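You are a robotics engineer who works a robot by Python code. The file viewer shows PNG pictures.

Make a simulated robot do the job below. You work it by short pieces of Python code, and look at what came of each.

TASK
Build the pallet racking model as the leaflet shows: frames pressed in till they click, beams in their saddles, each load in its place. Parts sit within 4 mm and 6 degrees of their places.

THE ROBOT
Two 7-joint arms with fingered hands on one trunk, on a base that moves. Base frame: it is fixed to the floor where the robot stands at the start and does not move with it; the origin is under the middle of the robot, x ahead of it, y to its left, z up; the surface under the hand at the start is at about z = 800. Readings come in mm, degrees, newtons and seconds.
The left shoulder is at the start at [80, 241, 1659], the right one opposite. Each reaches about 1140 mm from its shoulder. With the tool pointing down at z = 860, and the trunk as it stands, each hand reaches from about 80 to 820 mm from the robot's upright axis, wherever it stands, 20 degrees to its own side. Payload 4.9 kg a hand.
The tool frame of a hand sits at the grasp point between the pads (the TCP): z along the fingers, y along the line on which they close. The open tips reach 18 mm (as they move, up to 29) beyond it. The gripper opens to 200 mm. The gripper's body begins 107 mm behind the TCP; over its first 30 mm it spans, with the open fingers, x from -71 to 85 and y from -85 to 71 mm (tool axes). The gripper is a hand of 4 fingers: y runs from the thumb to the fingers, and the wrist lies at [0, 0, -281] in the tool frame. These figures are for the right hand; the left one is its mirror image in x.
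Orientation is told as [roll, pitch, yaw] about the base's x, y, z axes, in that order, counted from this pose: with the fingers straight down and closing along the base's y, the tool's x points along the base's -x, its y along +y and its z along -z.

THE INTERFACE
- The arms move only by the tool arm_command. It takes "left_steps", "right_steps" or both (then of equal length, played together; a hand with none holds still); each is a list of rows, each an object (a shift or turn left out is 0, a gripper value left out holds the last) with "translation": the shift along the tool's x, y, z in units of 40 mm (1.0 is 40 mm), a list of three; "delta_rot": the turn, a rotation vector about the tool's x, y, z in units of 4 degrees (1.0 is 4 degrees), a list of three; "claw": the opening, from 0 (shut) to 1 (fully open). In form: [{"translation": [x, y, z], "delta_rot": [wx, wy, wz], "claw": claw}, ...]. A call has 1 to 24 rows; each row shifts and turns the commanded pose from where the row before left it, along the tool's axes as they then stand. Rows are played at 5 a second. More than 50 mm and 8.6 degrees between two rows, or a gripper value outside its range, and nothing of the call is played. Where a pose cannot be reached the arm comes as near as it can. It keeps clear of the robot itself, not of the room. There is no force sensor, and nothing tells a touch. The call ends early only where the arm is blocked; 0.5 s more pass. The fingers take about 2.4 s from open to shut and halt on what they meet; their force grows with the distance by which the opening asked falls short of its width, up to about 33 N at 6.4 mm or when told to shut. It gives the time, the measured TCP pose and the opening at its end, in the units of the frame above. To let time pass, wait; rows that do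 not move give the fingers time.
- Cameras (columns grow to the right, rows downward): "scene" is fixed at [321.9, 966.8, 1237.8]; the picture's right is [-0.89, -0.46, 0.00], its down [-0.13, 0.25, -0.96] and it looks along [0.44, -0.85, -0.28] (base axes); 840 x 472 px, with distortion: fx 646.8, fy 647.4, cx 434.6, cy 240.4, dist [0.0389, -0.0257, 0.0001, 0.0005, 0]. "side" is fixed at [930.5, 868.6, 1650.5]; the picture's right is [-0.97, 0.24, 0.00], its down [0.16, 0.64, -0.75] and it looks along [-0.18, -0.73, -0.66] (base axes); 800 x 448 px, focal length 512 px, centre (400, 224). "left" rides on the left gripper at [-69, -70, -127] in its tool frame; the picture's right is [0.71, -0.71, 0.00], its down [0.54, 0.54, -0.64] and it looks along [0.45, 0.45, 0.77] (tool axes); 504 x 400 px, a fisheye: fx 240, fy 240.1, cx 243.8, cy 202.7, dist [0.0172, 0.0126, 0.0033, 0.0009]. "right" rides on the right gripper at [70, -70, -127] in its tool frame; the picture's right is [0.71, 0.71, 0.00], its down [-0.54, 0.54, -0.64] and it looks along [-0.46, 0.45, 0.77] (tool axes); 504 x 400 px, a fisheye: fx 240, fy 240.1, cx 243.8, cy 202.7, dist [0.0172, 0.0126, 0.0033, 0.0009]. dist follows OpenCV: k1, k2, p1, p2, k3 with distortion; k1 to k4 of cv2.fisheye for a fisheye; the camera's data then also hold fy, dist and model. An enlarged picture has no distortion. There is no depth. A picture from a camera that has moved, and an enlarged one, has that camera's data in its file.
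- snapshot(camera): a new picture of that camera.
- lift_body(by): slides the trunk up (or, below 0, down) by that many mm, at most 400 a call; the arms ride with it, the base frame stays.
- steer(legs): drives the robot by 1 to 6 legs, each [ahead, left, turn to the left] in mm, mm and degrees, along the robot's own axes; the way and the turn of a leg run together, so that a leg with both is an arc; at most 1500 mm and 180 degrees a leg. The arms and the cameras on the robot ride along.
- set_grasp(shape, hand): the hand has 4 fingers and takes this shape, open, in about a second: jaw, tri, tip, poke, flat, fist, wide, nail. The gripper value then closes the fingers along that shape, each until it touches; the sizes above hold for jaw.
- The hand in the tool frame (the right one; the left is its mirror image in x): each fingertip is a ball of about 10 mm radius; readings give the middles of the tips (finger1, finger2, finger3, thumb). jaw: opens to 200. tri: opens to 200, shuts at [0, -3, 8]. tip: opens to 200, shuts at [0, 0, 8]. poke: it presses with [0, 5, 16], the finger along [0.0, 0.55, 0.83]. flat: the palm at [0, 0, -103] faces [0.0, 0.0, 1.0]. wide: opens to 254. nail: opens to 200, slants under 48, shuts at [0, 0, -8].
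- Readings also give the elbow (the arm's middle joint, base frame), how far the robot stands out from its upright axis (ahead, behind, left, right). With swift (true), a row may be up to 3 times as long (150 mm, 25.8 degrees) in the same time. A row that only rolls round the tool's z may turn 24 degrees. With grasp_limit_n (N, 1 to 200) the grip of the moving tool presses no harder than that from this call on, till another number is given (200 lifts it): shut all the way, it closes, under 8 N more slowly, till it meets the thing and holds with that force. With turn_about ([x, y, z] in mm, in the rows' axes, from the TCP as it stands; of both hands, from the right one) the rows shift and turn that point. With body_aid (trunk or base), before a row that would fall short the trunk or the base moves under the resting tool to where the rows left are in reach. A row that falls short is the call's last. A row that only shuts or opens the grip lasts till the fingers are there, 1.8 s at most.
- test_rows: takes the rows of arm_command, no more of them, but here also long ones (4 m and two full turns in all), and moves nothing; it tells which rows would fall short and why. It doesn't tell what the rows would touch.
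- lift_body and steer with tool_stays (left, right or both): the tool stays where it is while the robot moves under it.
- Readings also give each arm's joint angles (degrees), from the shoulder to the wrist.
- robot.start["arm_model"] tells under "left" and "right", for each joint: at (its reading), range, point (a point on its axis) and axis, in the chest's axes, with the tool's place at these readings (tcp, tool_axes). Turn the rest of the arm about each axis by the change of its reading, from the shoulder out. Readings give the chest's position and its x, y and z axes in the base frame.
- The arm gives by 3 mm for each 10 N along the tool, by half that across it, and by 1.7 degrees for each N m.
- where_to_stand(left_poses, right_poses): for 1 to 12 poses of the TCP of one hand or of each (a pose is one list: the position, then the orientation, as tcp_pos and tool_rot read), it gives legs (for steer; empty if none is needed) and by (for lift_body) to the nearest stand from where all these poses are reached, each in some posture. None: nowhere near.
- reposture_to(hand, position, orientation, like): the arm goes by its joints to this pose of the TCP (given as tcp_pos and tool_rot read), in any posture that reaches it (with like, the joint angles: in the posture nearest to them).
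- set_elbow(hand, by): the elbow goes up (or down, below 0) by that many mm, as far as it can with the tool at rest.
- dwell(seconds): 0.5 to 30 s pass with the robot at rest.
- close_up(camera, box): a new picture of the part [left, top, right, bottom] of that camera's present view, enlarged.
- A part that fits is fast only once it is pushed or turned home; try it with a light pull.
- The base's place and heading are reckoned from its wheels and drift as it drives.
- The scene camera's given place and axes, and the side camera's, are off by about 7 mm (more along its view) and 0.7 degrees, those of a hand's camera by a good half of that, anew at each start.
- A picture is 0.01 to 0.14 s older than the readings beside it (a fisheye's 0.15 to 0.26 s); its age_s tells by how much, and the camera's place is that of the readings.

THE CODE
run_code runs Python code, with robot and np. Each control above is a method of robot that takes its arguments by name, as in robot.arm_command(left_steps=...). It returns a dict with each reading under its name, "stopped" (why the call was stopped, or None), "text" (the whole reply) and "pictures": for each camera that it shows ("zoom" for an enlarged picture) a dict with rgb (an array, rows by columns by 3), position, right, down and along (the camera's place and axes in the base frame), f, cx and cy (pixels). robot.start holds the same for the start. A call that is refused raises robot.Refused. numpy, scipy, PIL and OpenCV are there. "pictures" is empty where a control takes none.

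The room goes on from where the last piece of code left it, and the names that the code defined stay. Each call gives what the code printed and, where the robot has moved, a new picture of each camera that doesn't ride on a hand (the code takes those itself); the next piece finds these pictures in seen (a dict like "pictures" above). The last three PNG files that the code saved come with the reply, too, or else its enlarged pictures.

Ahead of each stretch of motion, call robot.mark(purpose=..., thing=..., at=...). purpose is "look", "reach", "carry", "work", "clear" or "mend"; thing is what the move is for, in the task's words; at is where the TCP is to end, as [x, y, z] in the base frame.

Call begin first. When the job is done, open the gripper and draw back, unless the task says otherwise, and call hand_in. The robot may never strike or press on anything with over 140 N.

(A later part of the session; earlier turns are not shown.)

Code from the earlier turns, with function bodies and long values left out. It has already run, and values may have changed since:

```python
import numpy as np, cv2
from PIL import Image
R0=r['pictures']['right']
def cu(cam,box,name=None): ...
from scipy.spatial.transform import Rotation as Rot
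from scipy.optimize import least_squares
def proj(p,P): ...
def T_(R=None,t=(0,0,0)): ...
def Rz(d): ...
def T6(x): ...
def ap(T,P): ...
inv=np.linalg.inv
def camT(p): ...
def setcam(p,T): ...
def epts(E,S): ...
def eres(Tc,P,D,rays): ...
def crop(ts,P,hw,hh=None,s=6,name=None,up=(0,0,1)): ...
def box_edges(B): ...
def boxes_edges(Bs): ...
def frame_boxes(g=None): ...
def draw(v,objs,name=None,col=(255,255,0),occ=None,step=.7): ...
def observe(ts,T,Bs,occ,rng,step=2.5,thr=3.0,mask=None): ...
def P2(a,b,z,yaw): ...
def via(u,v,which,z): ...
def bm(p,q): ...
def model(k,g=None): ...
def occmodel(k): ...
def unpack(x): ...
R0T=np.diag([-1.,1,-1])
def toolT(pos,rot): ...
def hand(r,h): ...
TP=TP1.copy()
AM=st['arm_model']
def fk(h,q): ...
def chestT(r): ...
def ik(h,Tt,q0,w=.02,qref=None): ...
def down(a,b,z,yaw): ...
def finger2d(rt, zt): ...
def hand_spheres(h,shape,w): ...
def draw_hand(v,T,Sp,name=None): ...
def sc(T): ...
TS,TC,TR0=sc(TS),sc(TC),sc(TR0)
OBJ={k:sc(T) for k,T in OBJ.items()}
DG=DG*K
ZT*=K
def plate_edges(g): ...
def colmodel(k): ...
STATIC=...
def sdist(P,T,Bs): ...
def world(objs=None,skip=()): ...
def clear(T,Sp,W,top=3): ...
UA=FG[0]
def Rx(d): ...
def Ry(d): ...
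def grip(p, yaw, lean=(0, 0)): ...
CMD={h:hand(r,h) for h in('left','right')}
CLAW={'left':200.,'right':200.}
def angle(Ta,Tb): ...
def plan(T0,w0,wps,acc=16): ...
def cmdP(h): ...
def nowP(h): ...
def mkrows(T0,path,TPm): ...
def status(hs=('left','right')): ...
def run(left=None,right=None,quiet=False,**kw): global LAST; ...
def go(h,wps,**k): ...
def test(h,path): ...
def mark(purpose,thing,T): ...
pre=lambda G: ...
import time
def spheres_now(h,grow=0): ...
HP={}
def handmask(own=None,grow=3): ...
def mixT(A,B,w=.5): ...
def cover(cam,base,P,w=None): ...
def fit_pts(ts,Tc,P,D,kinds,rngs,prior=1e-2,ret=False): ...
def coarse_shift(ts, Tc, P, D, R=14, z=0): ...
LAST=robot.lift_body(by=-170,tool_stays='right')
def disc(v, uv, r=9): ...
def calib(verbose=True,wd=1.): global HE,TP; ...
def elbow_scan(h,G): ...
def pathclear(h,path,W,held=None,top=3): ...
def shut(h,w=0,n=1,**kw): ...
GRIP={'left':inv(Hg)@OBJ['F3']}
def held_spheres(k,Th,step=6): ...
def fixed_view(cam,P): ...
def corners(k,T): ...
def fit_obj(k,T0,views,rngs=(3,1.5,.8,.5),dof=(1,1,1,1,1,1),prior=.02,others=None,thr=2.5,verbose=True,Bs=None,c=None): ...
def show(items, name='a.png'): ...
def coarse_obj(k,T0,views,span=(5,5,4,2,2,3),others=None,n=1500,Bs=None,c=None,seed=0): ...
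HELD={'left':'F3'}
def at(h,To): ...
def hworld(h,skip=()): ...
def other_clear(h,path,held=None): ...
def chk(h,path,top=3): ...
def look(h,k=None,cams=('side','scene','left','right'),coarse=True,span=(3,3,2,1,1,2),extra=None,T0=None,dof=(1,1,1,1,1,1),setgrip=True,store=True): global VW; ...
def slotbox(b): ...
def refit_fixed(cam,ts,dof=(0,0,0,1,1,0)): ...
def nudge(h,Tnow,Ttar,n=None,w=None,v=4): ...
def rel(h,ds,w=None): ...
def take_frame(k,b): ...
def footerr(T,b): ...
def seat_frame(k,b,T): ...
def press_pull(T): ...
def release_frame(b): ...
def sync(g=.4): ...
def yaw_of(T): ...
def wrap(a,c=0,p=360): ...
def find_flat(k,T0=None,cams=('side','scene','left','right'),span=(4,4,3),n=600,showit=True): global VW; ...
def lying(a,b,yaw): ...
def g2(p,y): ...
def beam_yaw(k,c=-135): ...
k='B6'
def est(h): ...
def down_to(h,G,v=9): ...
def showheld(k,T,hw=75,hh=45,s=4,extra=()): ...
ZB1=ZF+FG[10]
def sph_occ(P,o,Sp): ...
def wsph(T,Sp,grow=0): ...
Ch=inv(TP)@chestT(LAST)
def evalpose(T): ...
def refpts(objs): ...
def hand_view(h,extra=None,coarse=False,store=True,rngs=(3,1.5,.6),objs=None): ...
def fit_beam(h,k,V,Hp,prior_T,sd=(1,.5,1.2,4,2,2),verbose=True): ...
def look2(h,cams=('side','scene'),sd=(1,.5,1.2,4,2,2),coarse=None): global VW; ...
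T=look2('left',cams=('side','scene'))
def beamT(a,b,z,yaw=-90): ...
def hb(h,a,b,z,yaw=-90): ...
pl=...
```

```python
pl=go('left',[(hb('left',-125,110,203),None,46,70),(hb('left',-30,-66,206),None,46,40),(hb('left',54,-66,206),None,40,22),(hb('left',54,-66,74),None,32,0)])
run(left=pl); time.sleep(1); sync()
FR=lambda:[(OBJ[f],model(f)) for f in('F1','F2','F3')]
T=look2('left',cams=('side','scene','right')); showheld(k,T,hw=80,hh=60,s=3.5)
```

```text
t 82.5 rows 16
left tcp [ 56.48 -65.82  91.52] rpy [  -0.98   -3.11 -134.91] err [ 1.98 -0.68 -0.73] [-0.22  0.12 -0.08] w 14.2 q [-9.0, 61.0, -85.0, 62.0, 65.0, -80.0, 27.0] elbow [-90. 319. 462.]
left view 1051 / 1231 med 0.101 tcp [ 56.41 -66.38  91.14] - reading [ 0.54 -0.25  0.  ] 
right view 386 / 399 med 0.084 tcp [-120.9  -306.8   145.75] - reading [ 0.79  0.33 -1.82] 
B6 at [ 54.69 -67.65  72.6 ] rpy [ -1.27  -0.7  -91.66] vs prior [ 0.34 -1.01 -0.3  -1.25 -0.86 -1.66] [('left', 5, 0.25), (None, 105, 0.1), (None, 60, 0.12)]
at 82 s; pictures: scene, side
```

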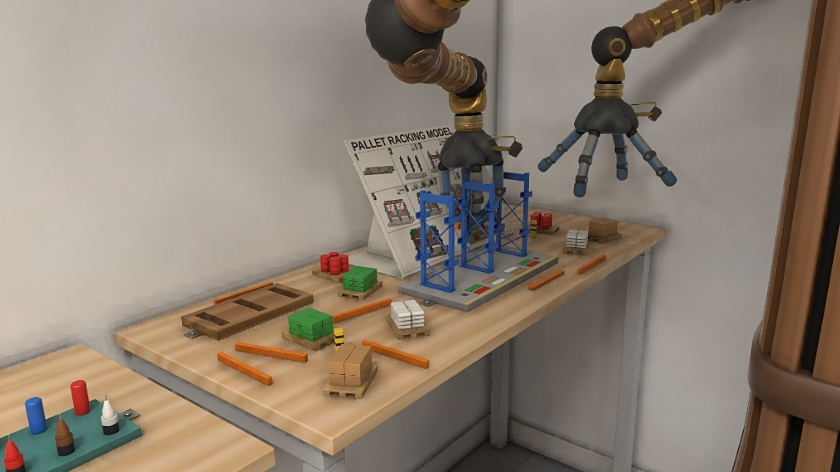

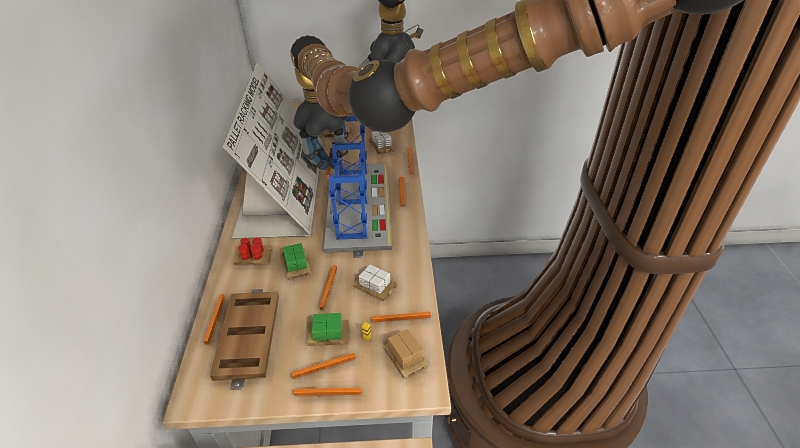

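```python
print(k,{c:len(v[0]) for c,v in VW.items()})
show([(v[0],ap(T,[0,0,5]),80,60,3.5,[(T,model(k))]) for v in VW.values()],'d.png')
```

```text
B6 {'left': 22, 'side': 1, 'scene': 1, 'right': 4}
at 82 s; pictures: none, as the robot has not moved
```

View /workdir/runs/start0/d.png

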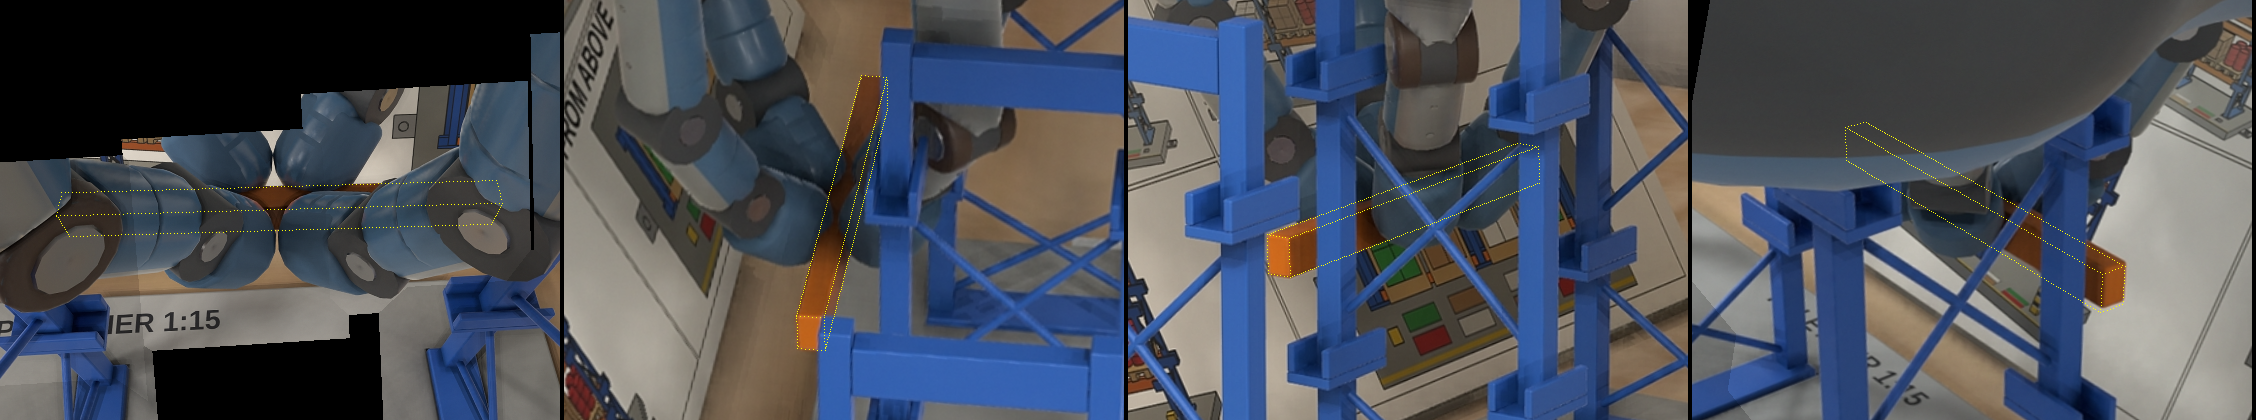

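```python
PALM={'left':np.array([(40,400),(58,360),(80,326),(110,313),(170,307),(225,320),(262,340),(330,327),(400,326),(445,340),(480,400)]),'right':np.array([(50,400),(67,345),(85,321),(140,315),(200,329),(228,329),(260,304),(310,298),(360,306),(395,340),(420,400)])}
def handmask(own=None,grow=3):
    L=[]
    for h in('left','right'):
        Sp=spheres_now(h,grow); Sp[Sp[:,4]%1>0,3]+=1.5; H=HP[h] if h in HP and np.linalg.norm(HP[h][:3,3]-nowP(h)[:3,3])<4 else nowP(h)
        if h==own: Sp=Sp[Sp[:,4]<3.9]
        L.append(np.c_[ap(H,Sp[:,:3]),Sp[:,3]])
        e=ap(inv(TP),LAST[h+'_elbow']); w=ap(H,[0,0,-281]); s_=ap(inv(TP)@chestT(LAST),AM[h]['point'][1])
        if h!=own: L.append(np.c_[np.linspace(w,e,14),np.linspace(42,62,14)]); L.append(np.c_[np.linspace(e,s_,12),np.full(12,58)])
    Sp=np.vstack(L)
    def m(P,ts):
        ok=~sph_occ(P,ts[0]['position'],Sp)
        if own:
            uv=proj(setcam(R0,camT(ts[0])),P); ok&=uv[:,1]<np.interp(uv[:,0],*PALM[own].T)
        return ok
    return m
def show(items,name='a.png'):
    ims=[]
    for ts,c,hw,hh,s,objs in items:
        if not len(ts): continue
        d=np.array(c)-ts[0]['position']; up=(0,0,1) if abs(d[2])<.9*np.linalg.norm(d) else (1,0,0)
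        ims.append(np.pad(draw(crop(ts,c,hw,hh,s,up=up),objs,step=1.),((0,4),(0,4),(0,0))))
    if sum(i.shape[1] for i in ims)>1900:
        if len(ims)%2: ims.append(ims[0]*0)
        n=len(ims)//2; im=np.vstack([np.hstack(ims[:n]),np.hstack(ims[n:])])
    else: im=np.hstack(ims)
    Image.fromarray(im).save(name)
T=fit_beam('left',k,list(VW.values()),HP['left'],GRIP['left']); GRIP['left']=inv(HP['left'])@T; OBJ[k]=T
T=fit_beam('left',k,list(VW.values()),HP['left'],GRIP['left']); GRIP['left']=inv(HP['left'])@T; OBJ[k]=T
showheld(k,T,hw=80,hh=50,s=5); print(GRIP['left'])
```

```text
B6 at [ 54.53 -68.44  73.43] rpy [ -0.88  -1.66 -91.84] vs prior [ 0.65 -0.22  0.82  0.39 -0.95 -0.2 ] [('left', 6, 0.04), (None, 102, 0.09), (None, 60, 0.2), ('right', 58, 0.13)]
B6 at [ 54.5  -68.61  73.45] rpy [ -0.93  -1.69 -91.89] vs prior [ 0.17 -0.02  0.01 -0.06 -0.04 -0.04] [('left', 7, 0.04), (None, 102, 0.09), (None, 59, 0.16), ('right', 59, 0.15)]
[[-0.73  0.68 -0.02 -1.96]
 [ 0.68  0.73 -0.03  0.64]
 [-0.01 -0.04 -1.   17.82]
 [ 0.    0.    0.    1.  ]]
at 82 s; pictures: a.png
```

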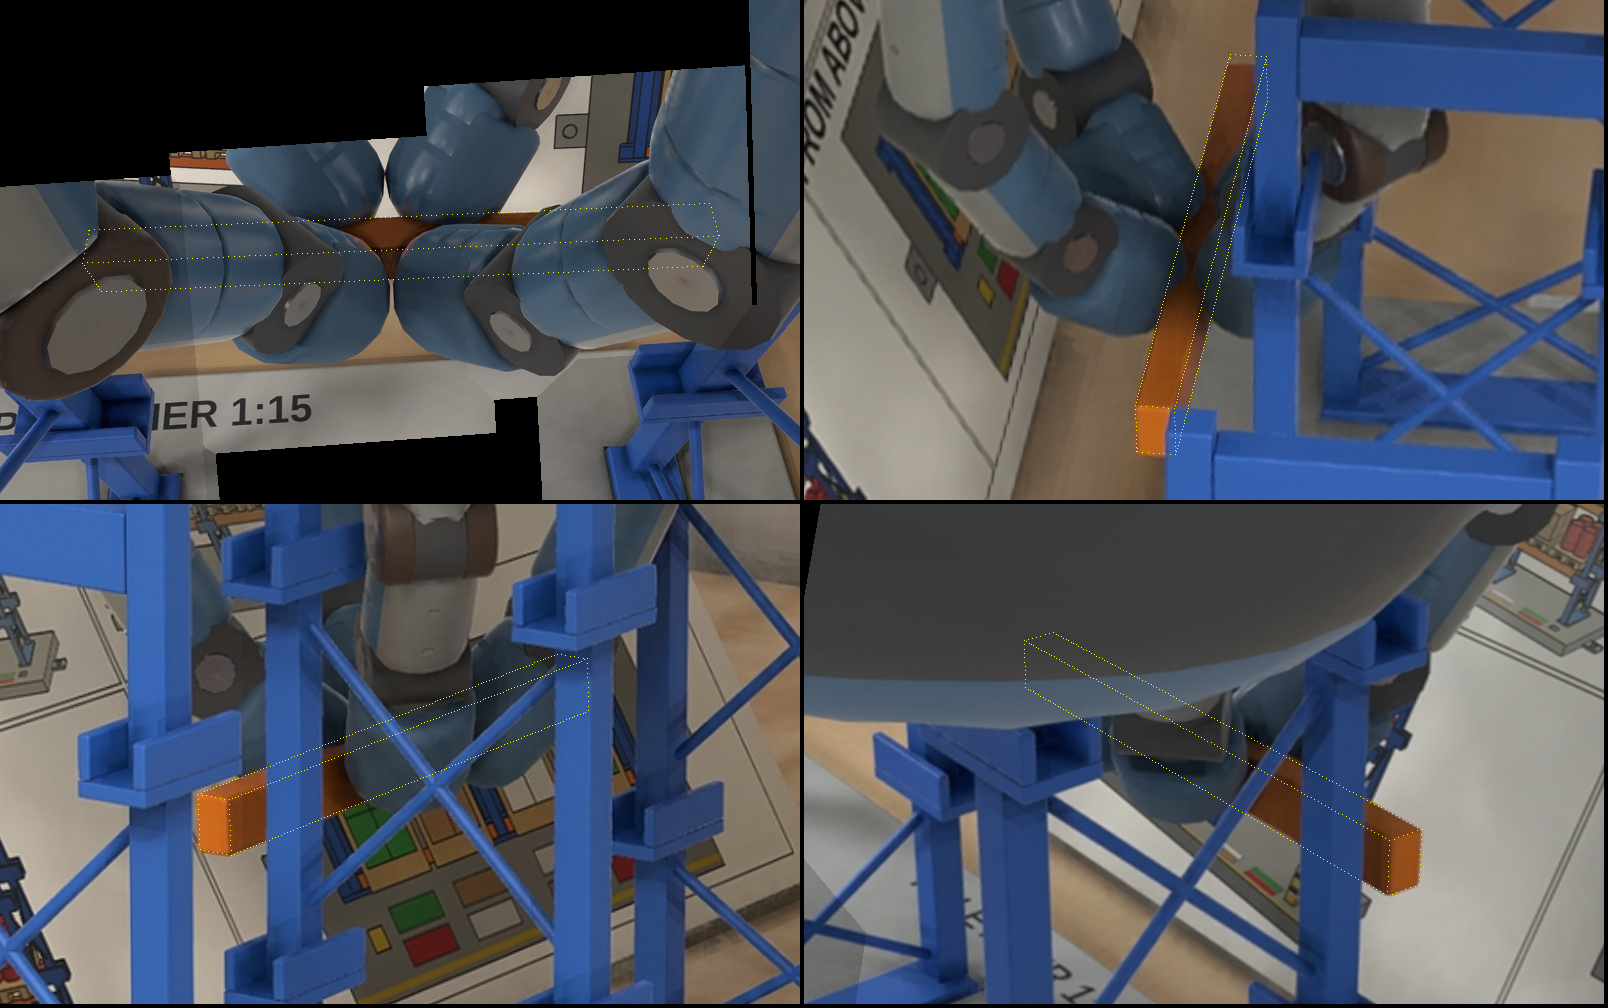

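```python
eL=ap(T,[-61,0,5.5]); eR=ap(T,[61,0,5.5]); objs=[(T,model(k))]+FR()
show([(VW['side'][0],eL,18,18,12,objs),(VW['scene'][0],eL,18,18,12,objs),(VW['side'][0],eR,18,18,12,objs),(VW['right'][0],eR,18,18,12,objs)])
```

```text
at 82 s; pictures: a.png
```

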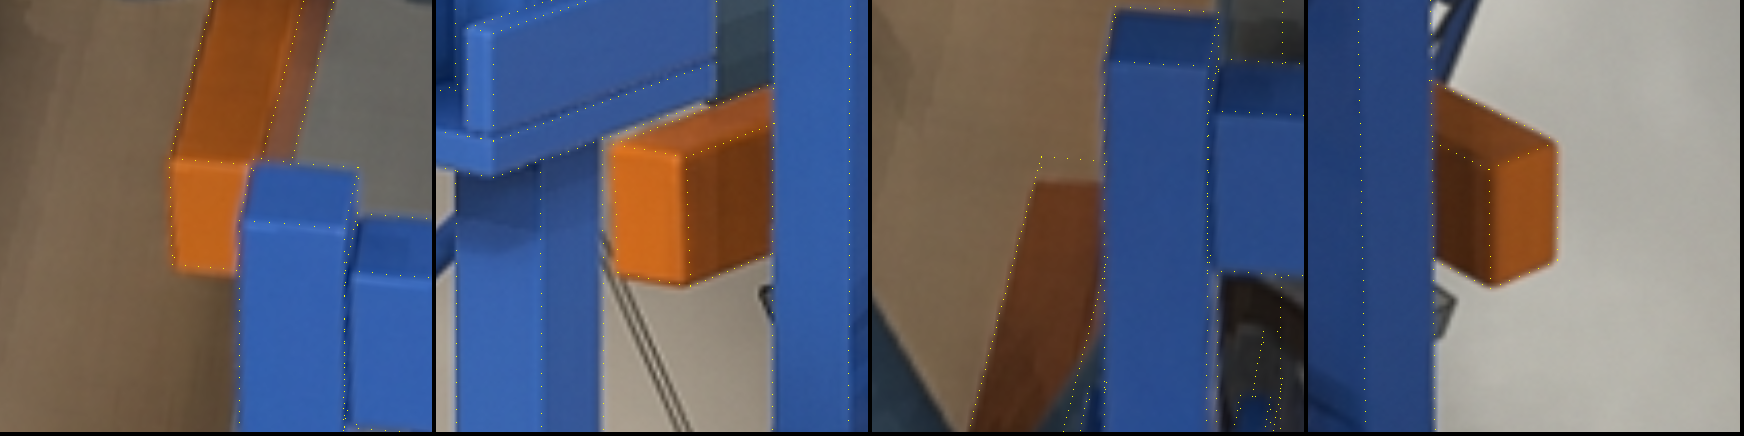

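```python
T=T_(t=(0.15,.8,-.55))@T@T_(Ry(.65)); GRIP['left']=inv(HP['left'])@T; OBJ[k]=T
def ends(T):
    L=ap(T,[[-DG[0],0,0],[DG[0],0,0]]); L=L[np.argsort(-L[:,1])]; e=Rot.from_matrix(T[:3,:3]).as_euler('xyz',degrees=True); print('  ends',L[0],L[1],'mid b',round(L[:,1].mean(),2),'roll',round(e[0],1)); return L
pl=nudge('left',T,P2(43.5,-66,63,-90),v=6); chk('left',pl); run(left=pl); time.sleep(1)
T=look2('left',cams=('side','scene','right'),sd=(.4,.4,.5,2,.7,.7)); ends(T); showheld(k,T,hw=80,hh=50,s=5)
```

```text
left 3 rows [(2.0, 'held-F2', 2), (2.8, 'held-F3', 2), (5.0, 'F2', 4.0, 2)] other hand 134.0
t 83.6 rows 3
left tcp [ 43.16 -63.75  83.01] rpy [  -1.08   -1.81 -133.01] err [-0.35  0.3   1.07] [-0.09 -0.03 -0.05] w 14.6 q [-9.0, 60.0, -86.0, 64.0, 63.0, -80.0, 31.0] elbow [-93. 323. 452.]
left view 1115 / 1248 med 0.1 tcp [ 43.93 -64.28  81.01] - reading [ 0.48 -0.36 -2.2 ] 
right view 692 / 719 med 0.1 tcp [-120.78 -306.32  146.03] - reading [ 0.89  0.9  -1.49] 
B6 at [ 42.73 -65.61  63.2 ] rpy [  0.88  -0.06 -89.84] vs prior [0.12 0.07 0.48 0.82 0.19 0.1 ] [('left', 13, 0.22), (None, 27, 0.06), (None, 52, 0.12), ('right', 52, 0.07)]
  ends [42.56 -4.62 63.13] [  42.9  -126.6    63.26] mid b -65.61 roll 0.9
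at 84 s; pictures: scene, side, a.png
```

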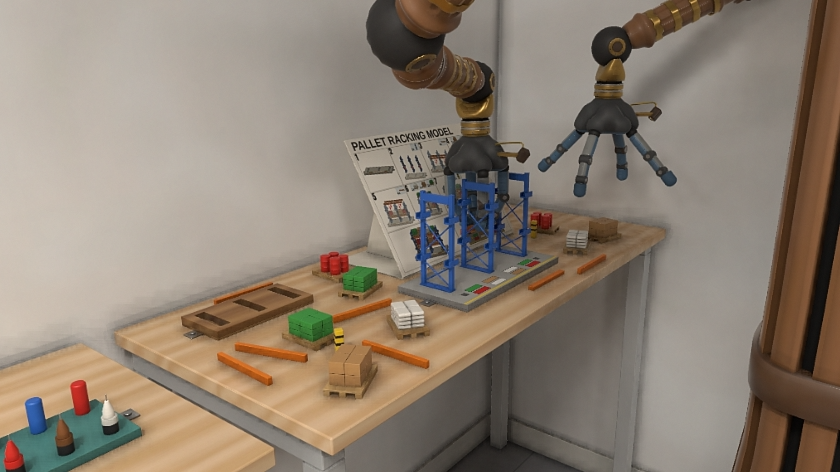

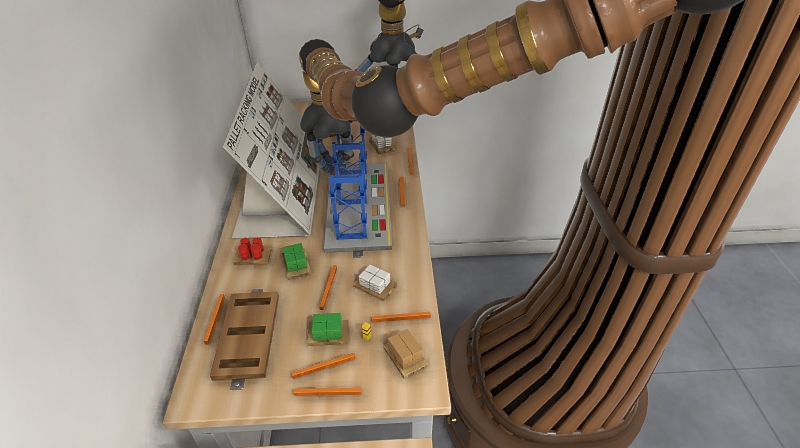

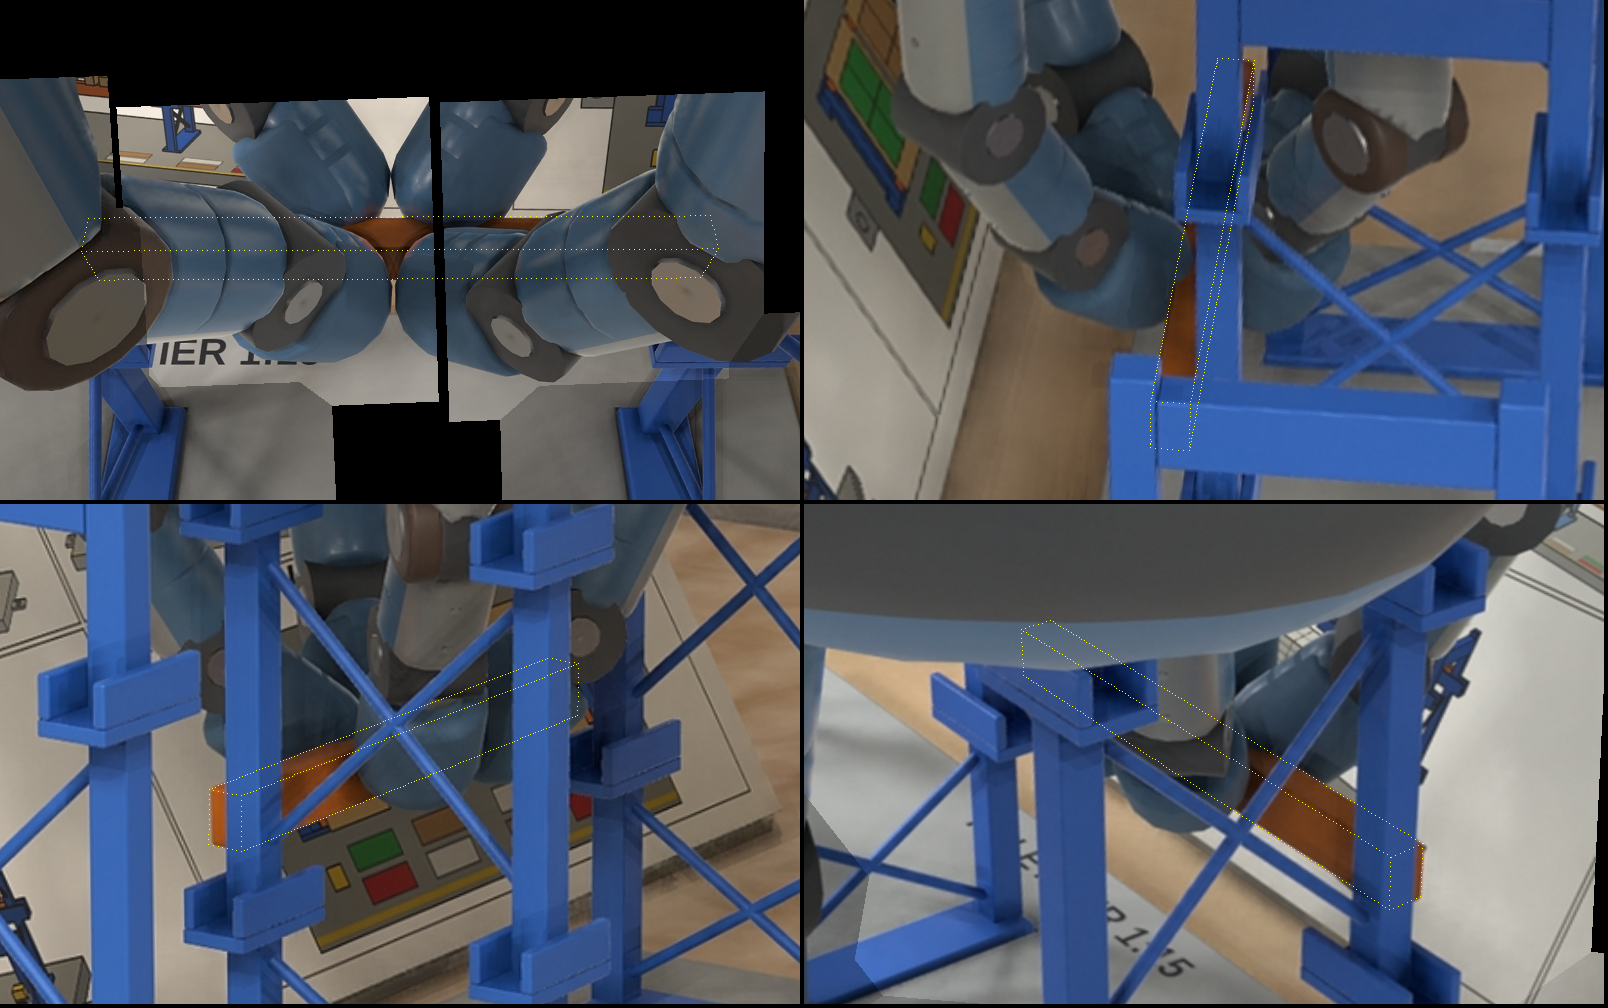

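```python
def shiftto(h,T,p,yaw=None,v=4,n=None):
    Tt=T.copy(); Tt[:3,3]=p
    if yaw is not None: Tt[:3,:3]=Rz(wrap(yaw-yaw_of(T),0,180))@T[:3,:3]
    return nudge(h,T,Tt,v=v,n=n)
run(left=shiftto('left',T,(UA+.1,-65.95,62),-90)); time.sleep(1)
T=look2('left',cams=('side','scene','right'),sd=(.4,.4,.5,2,.7,.7)); ends(T); showheld(k,T,hw=80,hh=50,s=5)
```

```text
t 84.7 rows 3
left tcp [ 32.89 -65.39  80.81] rpy [  -1.08   -1.81 -133.11] err [-0.46 -0.99  0.07] [-0.09 -0.03 -0.11] w 14.7 q [-8.0, 59.0, -86.0, 66.0, 62.0, -81.0, 32.0] elbow [-94. 323. 449.]
left view 1049 / 1190 med 0.084 tcp [ 33.72 -64.99  79.82] - reading [ 0.42 -0.17 -1.39] 
right view 658 / 685 med 0.1 tcp [-120.76 -306.3   146.03] - reading [ 0.92  0.92 -1.49] 
B6 at [ 32.66 -66.22  61.8 ] rpy [  2.19   0.05 -89.84] vs prior [-0.07 -0.07 -0.21  1.34  0.1   0.06] [('left', 12, 0.05), (None, 42, 0.19), (None, 60, 0.09), ('right', 72, 0.14)]
  ends [32.49 -5.23 61.85] [  32.82 -127.21   61.75] mid b -66.22 roll 2.2
at 85 s; pictures: scene, side, a.png
```

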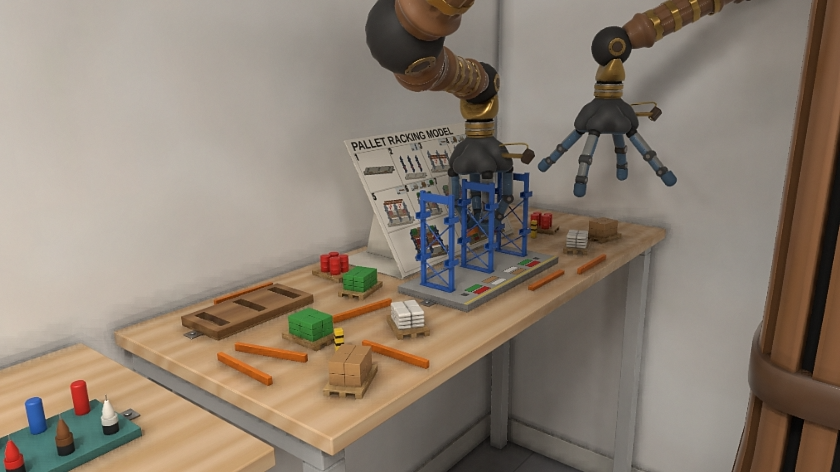

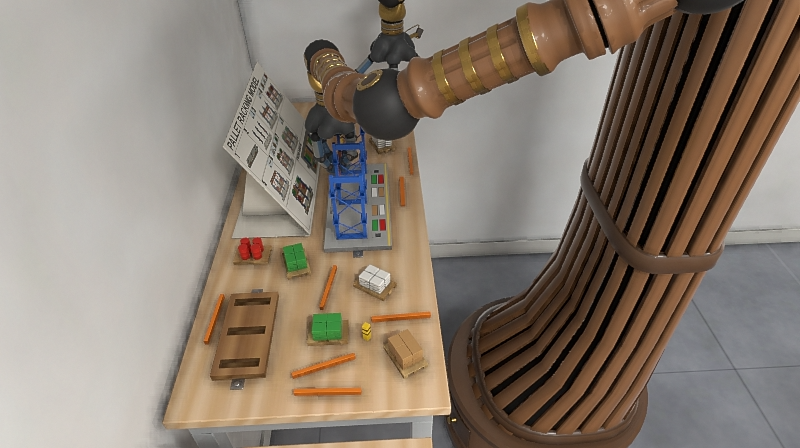

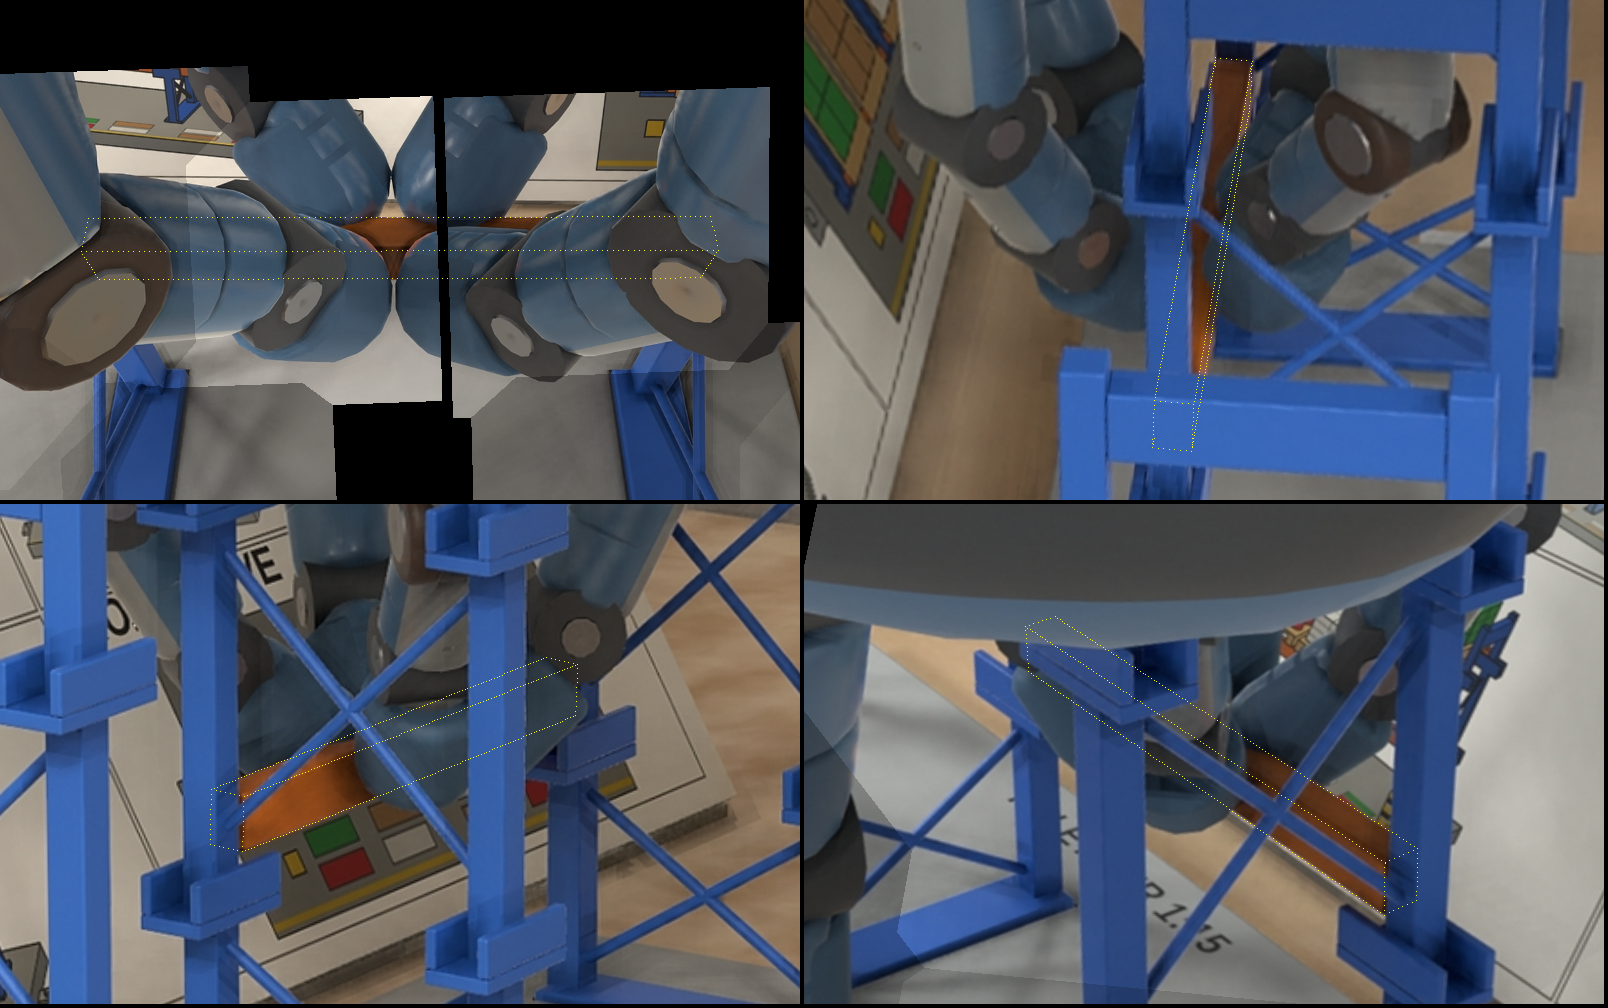

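```python
run(left=rel('left',[(-.15,.1,-1.5),(0,0,-2.5),(0,0,-2.5)])); time.sleep(1)
T=look2('left',cams=('side','scene','right'),sd=(.4,.4,.8,3,1.5,.7)); ends(T); showheld(k,T,hw=80,hh=50,s=5)
z=cu('scene',[440,140,540,200],'b.png')
```

```text
t 85.8 rows 3
left tcp [ 34.34 -63.39  73.91] rpy [  -1.08   -1.91 -133.01] err [ 1.15  0.91 -0.33] [-0.1  -0.13 -0.21] w 14.7 q [-8.0, 59.0, -86.0, 65.0, 62.0, -80.0, 32.0] elbow [-99. 326. 451.]
left view 984 / 1125 med 0.083 tcp [ 34.41 -64.27  73.46] - reading [ 0.06 -0.66 -0.65] 
right view 644 / 668 med 0.099 tcp [-120.7  -306.45  145.94] - reading [ 0.89  0.72 -1.57] 
B6 at [ 33.56 -65.57  55.44] rpy [  4.66   0.12 -90.1 ] vs prior [ 0.08 -0.17 -0.03  2.5   0.01 -0.32] [('left', 11, 0.1), (None, 31, 0.14), (None, 57, 0.1), ('right', 67, 0.14)]
  ends [33.67 -4.58 55.57] [  33.46 -126.56   55.3 ] mid b -65.57 roll 4.7
at 86 s; pictures: scene, side, a.png, b.png
```

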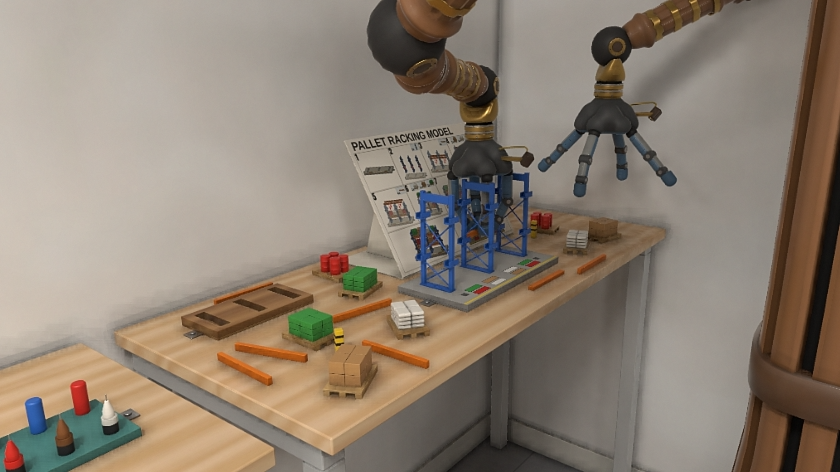

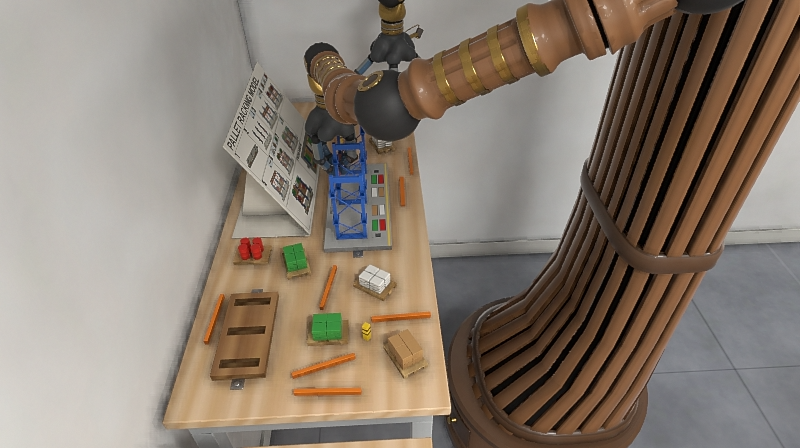

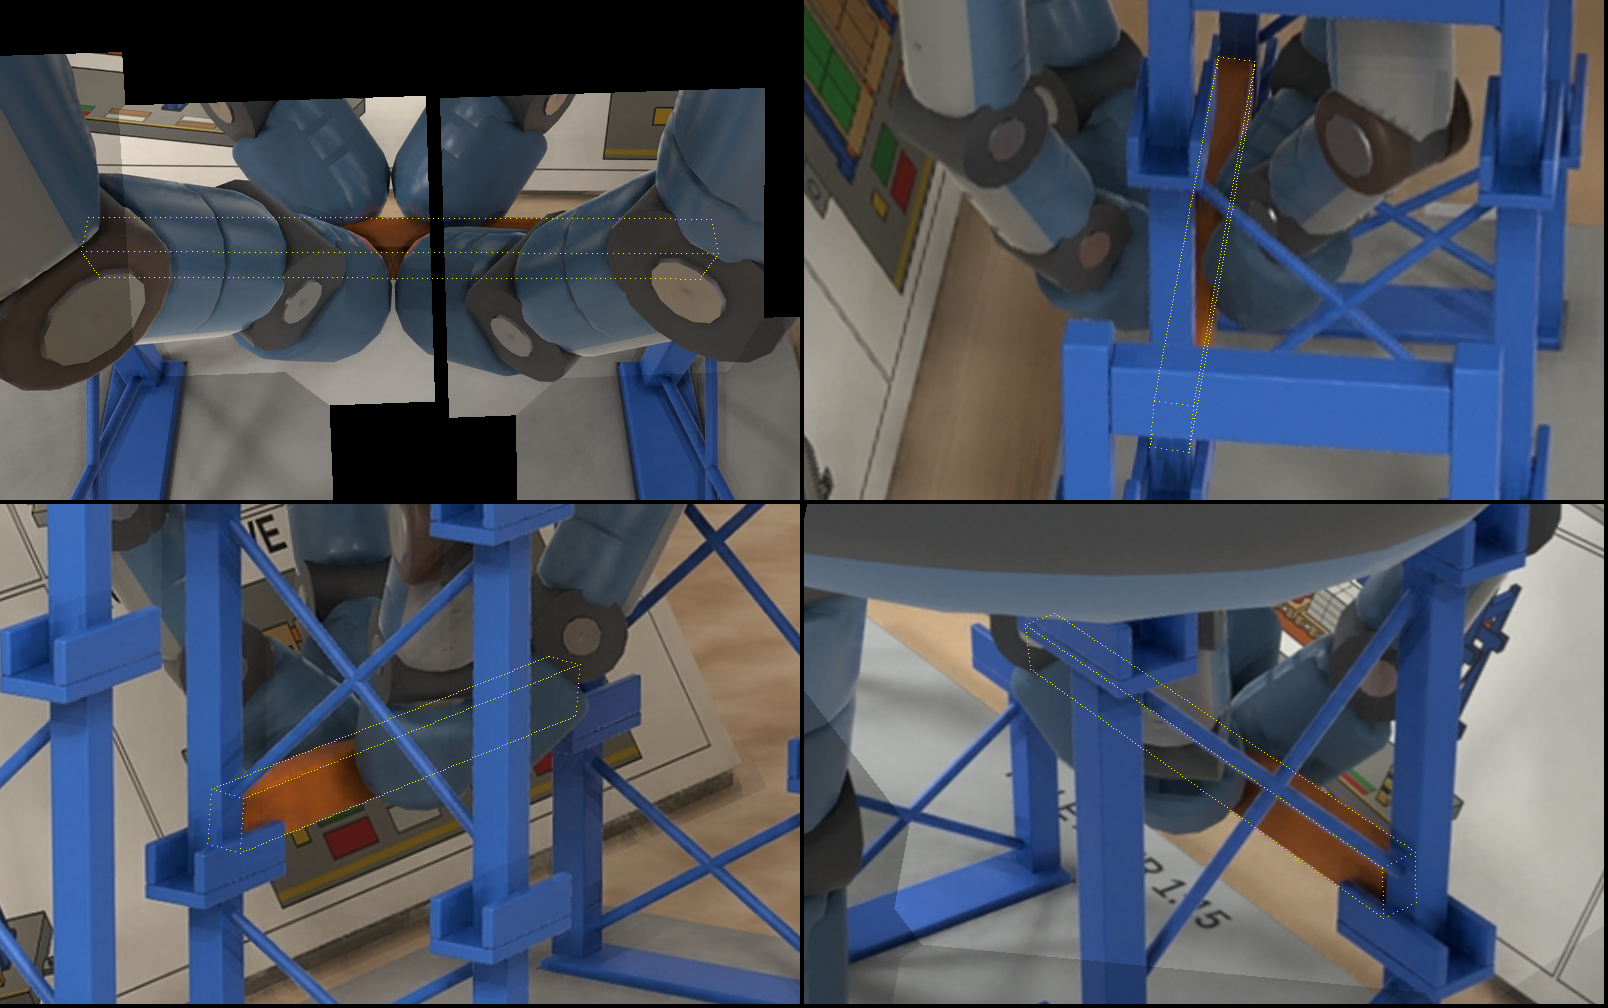

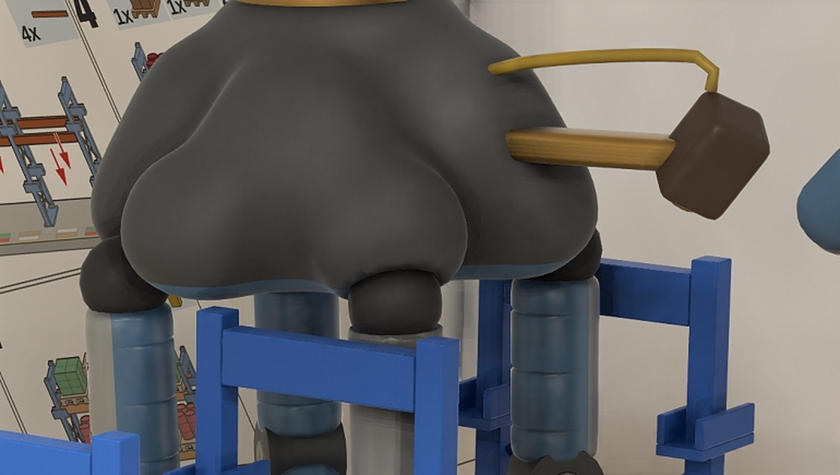

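```python
def let_go(h,dz,w,thing):
    p0=rel(h,[(0,0,-dz)]) if dz else [(cmdP(h),CLAW[h])]
    run(**{h:p0+[(p0[-1][0],w)]},quiet=True); HELD[h]=None
def to_beam(k,h='left',c=-135,via=(),ztop=218):
    p=OBJ[k][:3,3]; y=beam_yaw(k,c); C=cmdP(h); up=C.copy(); up[2,3]=ztop+8
    mark('reach','beam',grip((p[0],p[1],ZT+10),y))
    pl=go(h,[(up,None,36,20)]+list(via)+[(grip((p[0],p[1],60),y),38,46,25),(grip((p[0],p[1],18),y),None,20,0)])
    chk(h,pl,4); return pl
mark('clear','beam',grip((UA,-66,218),-135))
run(left=rel('left',[(-.6,-.2,-2.6)]),quiet=True)
let_go('left',0,30,'beam'); OBJ['B6']=P2(UA,-66,ZB1,-90); sync()
pl=to_beam('B4',via=[(grip((40,250,218),-142),38,46,50)]); run(left=pl); time.sleep(1); sync()
T=find_flat('B4',cams=('side','scene','left'))
def check_placed(k,T0,cams=('side','scene'),span=(1.5,1.5,4,6,2,1),name='b.png',hw=80,hh=50,s=4):
    P=corners(k,T0); V=[]
    for c in cams:
        if c in('side','scene'): V.append((fixed_view(c,P),None,1))
        else: ts,v=hand_view(c,extra=P); V.append((ts,c,1 if v is not None else .2))
    T=fit_obj(k,coarse_obj(k,T0,V,span,n=400),V,rngs=(1,.7,.5),prior=.15)
    show([(v[0],ap(T,[0,0,8]),hw,hh,s,[(T0,model(k))]) for v in V],name); return T
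check_placed('B6',OBJ['B6'],cams=('scene','right'));
```

```text
left 19 rows [(3.4, 'F2', 3.0, 0), (7.0, 'F3', 2.0, 0), (7.3, 'B6', 0.5, 0), (16.2, 'B4', 0.5, 18)] other hand 120.1
t 92.3 rows 19
left tcp [ 49.42 283.82  27.39] rpy [  -0.18   -0.   -146.41] err [1.17 0.65 1.39] [ 0.18 -0.    0.06] w 37.6 q [40.0, 57.0, -107.0, 94.0, 55.0, -78.0, 7.0] elbow [-162.  624.  421.]
left view 314 / 344 med 0.058 tcp [ 48.84 282.55  27.  ] - reading [-0.3  -0.93  0.35] 
B4 at [ 48.36 283.33 -13.77] rpy [   0.      0.   -101.22] moved [-0.03 -0.02  0.07] [(117, 0.08), (134, 0.17), (24, 0.1)]
  shift [0.11 0.17 0.  ] 0.13
right view 690 / 732 med 0.092 tcp [-120.62 -306.3   146.29] - reading [ 0.97  0.91 -1.13] 
B6 at [ 32.96 -65.05  52.53] rpy [  2.55  -0.24 -90.04] moved [ 0.23  0.59 -0.25 -0.09 -1.59 -0.  ] [(135, 0.06), (123, 0.06)]
at 92 s; pictures: scene, side, a.png, b.png
```

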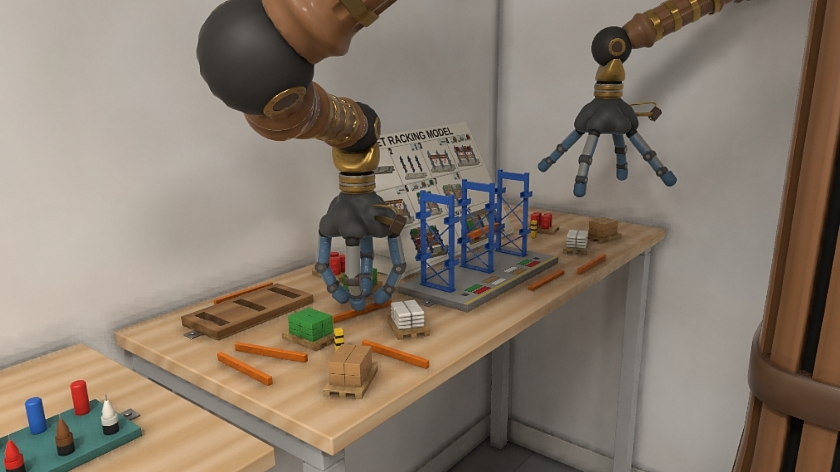

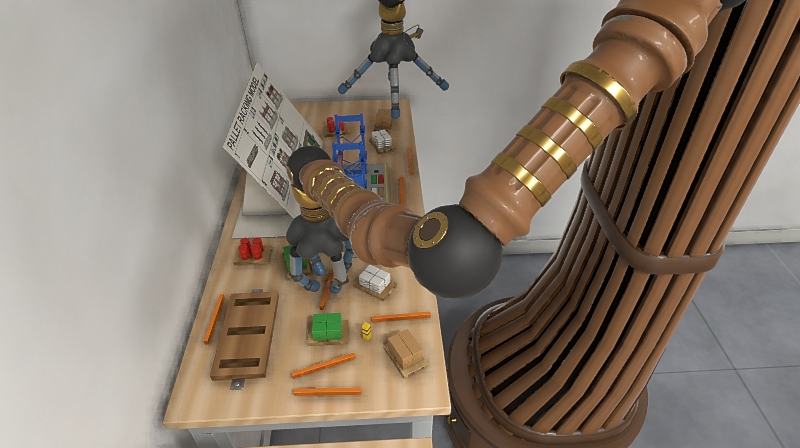

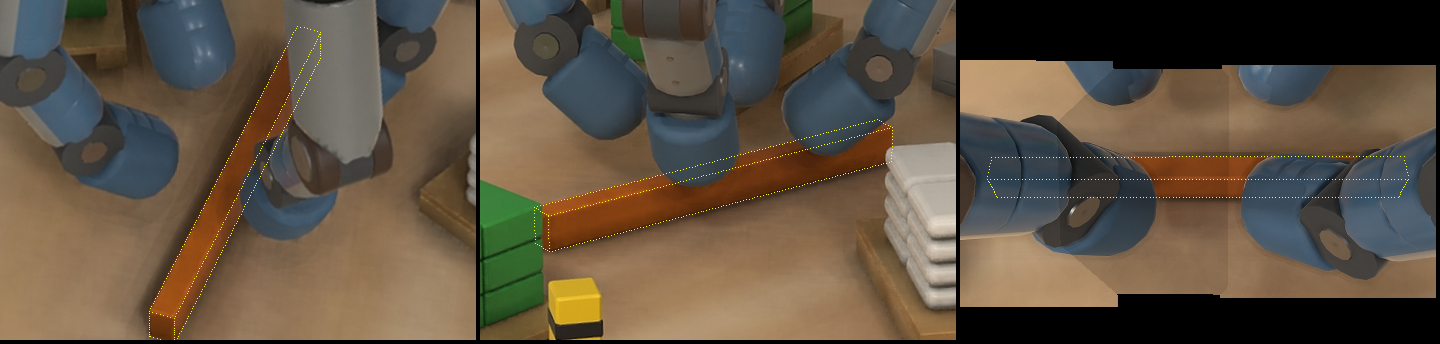

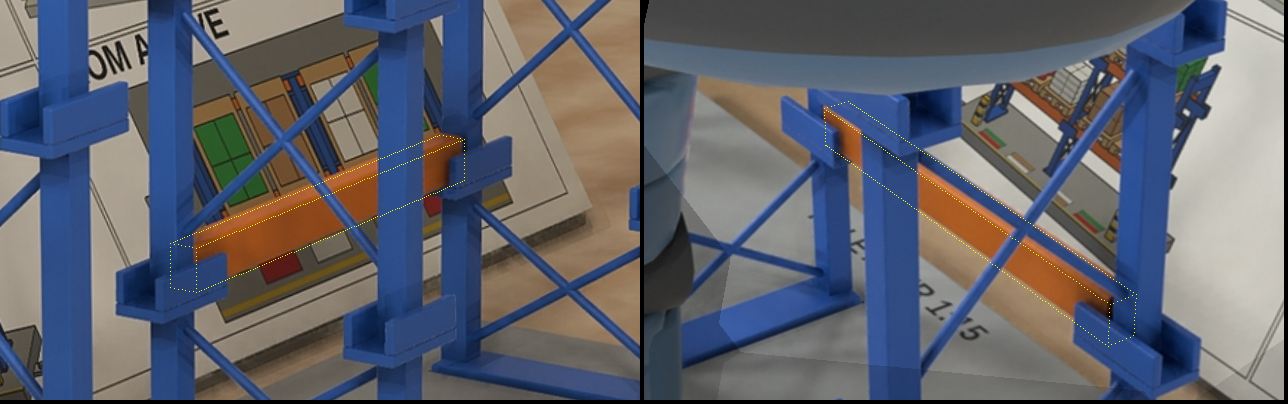

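```python
def pick_beam(k,h='left',c=-135):
    p=OBJ[k][:3,3]; G=grip((p[0],p[1],ZT+10),beam_yaw(k,c)); E0=est(h); C0_=cmdP(h)
    pl=down_to(h,G); pl+=[(pl[-1][0],0)]*5
    run(**{h:pl},grasp_limit_n=8,quiet=True); print('w',LAST[h+'_grip_width'],LAST[h+'_fingertips'])
    Hn=cmdP(h)@inv(C0_)@E0; T=OBJ[k].copy()
    if abs(wrap(yaw_of(T)-(yaw_of(Hn@T_(R0T))-c-90)))>90: T=T@T_(Rz(180))
    G=inv(Hn)@T; G[2,3]=18; GRIP[h]=G; HELD[h]=k; print(G[:3,3],yaw_of(T))
k='B4'; pick_beam(k)
mark('carry','beam',hb('left',UA,66,ZB1+1))
p=OBJ[k][:3,3]; y0=yaw_of(nowP('left')@GRIP['left'])
pl=go('left',[(hb('left',p[0],p[1],2,y0),None,8,4),(hb('left',54,262,206),None,46,50),(hb('left',54,66,206),None,46,25),(hb('left',53,66,72),None,32,0)])
chk('left',pl,6)
```

```text
w 14.6 [[-14.8, -0.6, 7.5], [1.4, 14.8, 8.1], [16.0, 0.7, 7.2], [0.1, -14.9, 6.9]]
[-0.  0. 18.] -101.22223652056331
left 17 rows [(6.5, 'F1', 3.0, 16), (6.5, 'table', 3.5, 0), (6.8, 'held-table', 0), (7.0, 'F2', 2.0, 16), (10.3, 'held-F1', 13), (10.3, 'held-F2', 13)] other hand 241.4
at 95 s; pictures: scene, side
```

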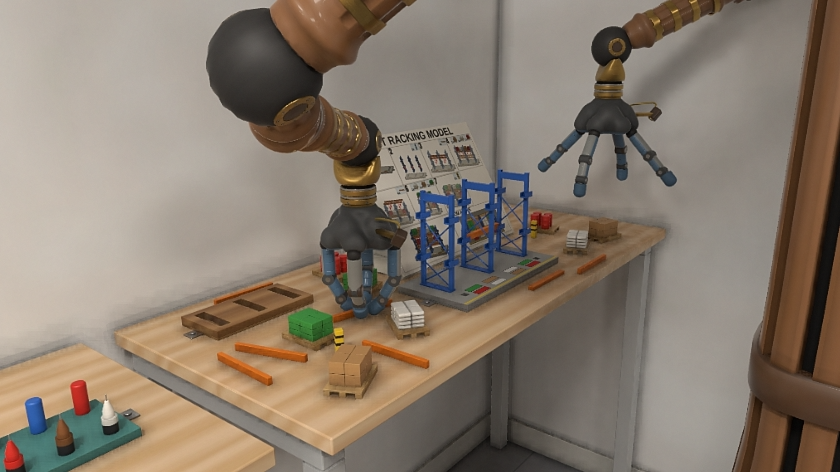

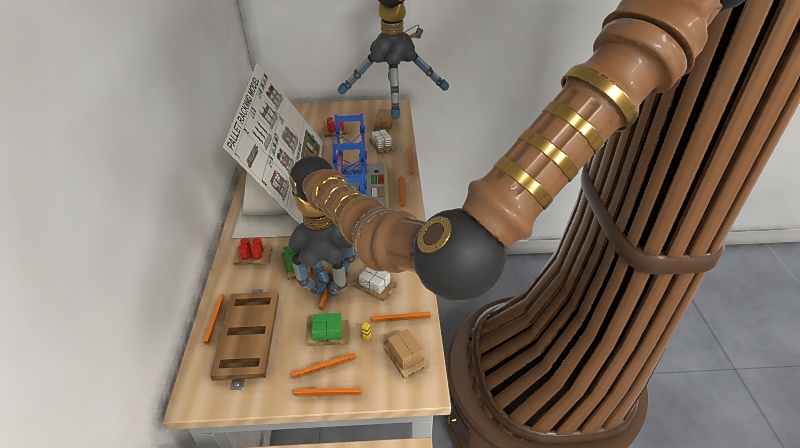

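```python
run(left=pl); time.sleep(1); sync()
T=look2('left',cams=('side','scene'),sd=(1,1,1.2,4,2,2),coarse=(1.5,1.5,1.5,2,4,2)); ends(T); showheld(k,T,hw=80,hh=50,s=3.8); print(GRIP['left'])
```

```text
t 98.7 rows 17
left tcp [53.24 65.66 89.67] rpy [   0.02    0.09 -135.11] err [ 0.24 -0.34 -0.33] [-0.02  0.09  0.11] w 14.4 q [11.0, 58.0, -93.0, 83.0, 58.0, -84.0, 30.0] elbow [-92. 452. 436.]
left view 1167 / 1228 med 0.097 tcp [53.64 66.22 88.42] - reading [ 0.97  1.09 -1.44] 
B4 at [53.18 66.08 70.33] rpy [  2.94  -1.16 -90.65] vs prior [ 0.04  0.04  0.02 -2.72 -0.29 -0.1 ] [('left', 6, 0.09), (None, 124, 0.07), (None, 63, 0.17)]
  ends [ 53.86 127.06  69.09] [52.49  5.11 71.56] mid b 66.08 roll 2.9
[[-0.71  0.7  -0.02 -0.38]
 [ 0.7   0.71 -0.05 -0.22]
 [-0.02 -0.05 -1.   18.1 ]
 [ 0.    0.    0.    1.  ]]
at 99 s; pictures: scene, side, a.png
```

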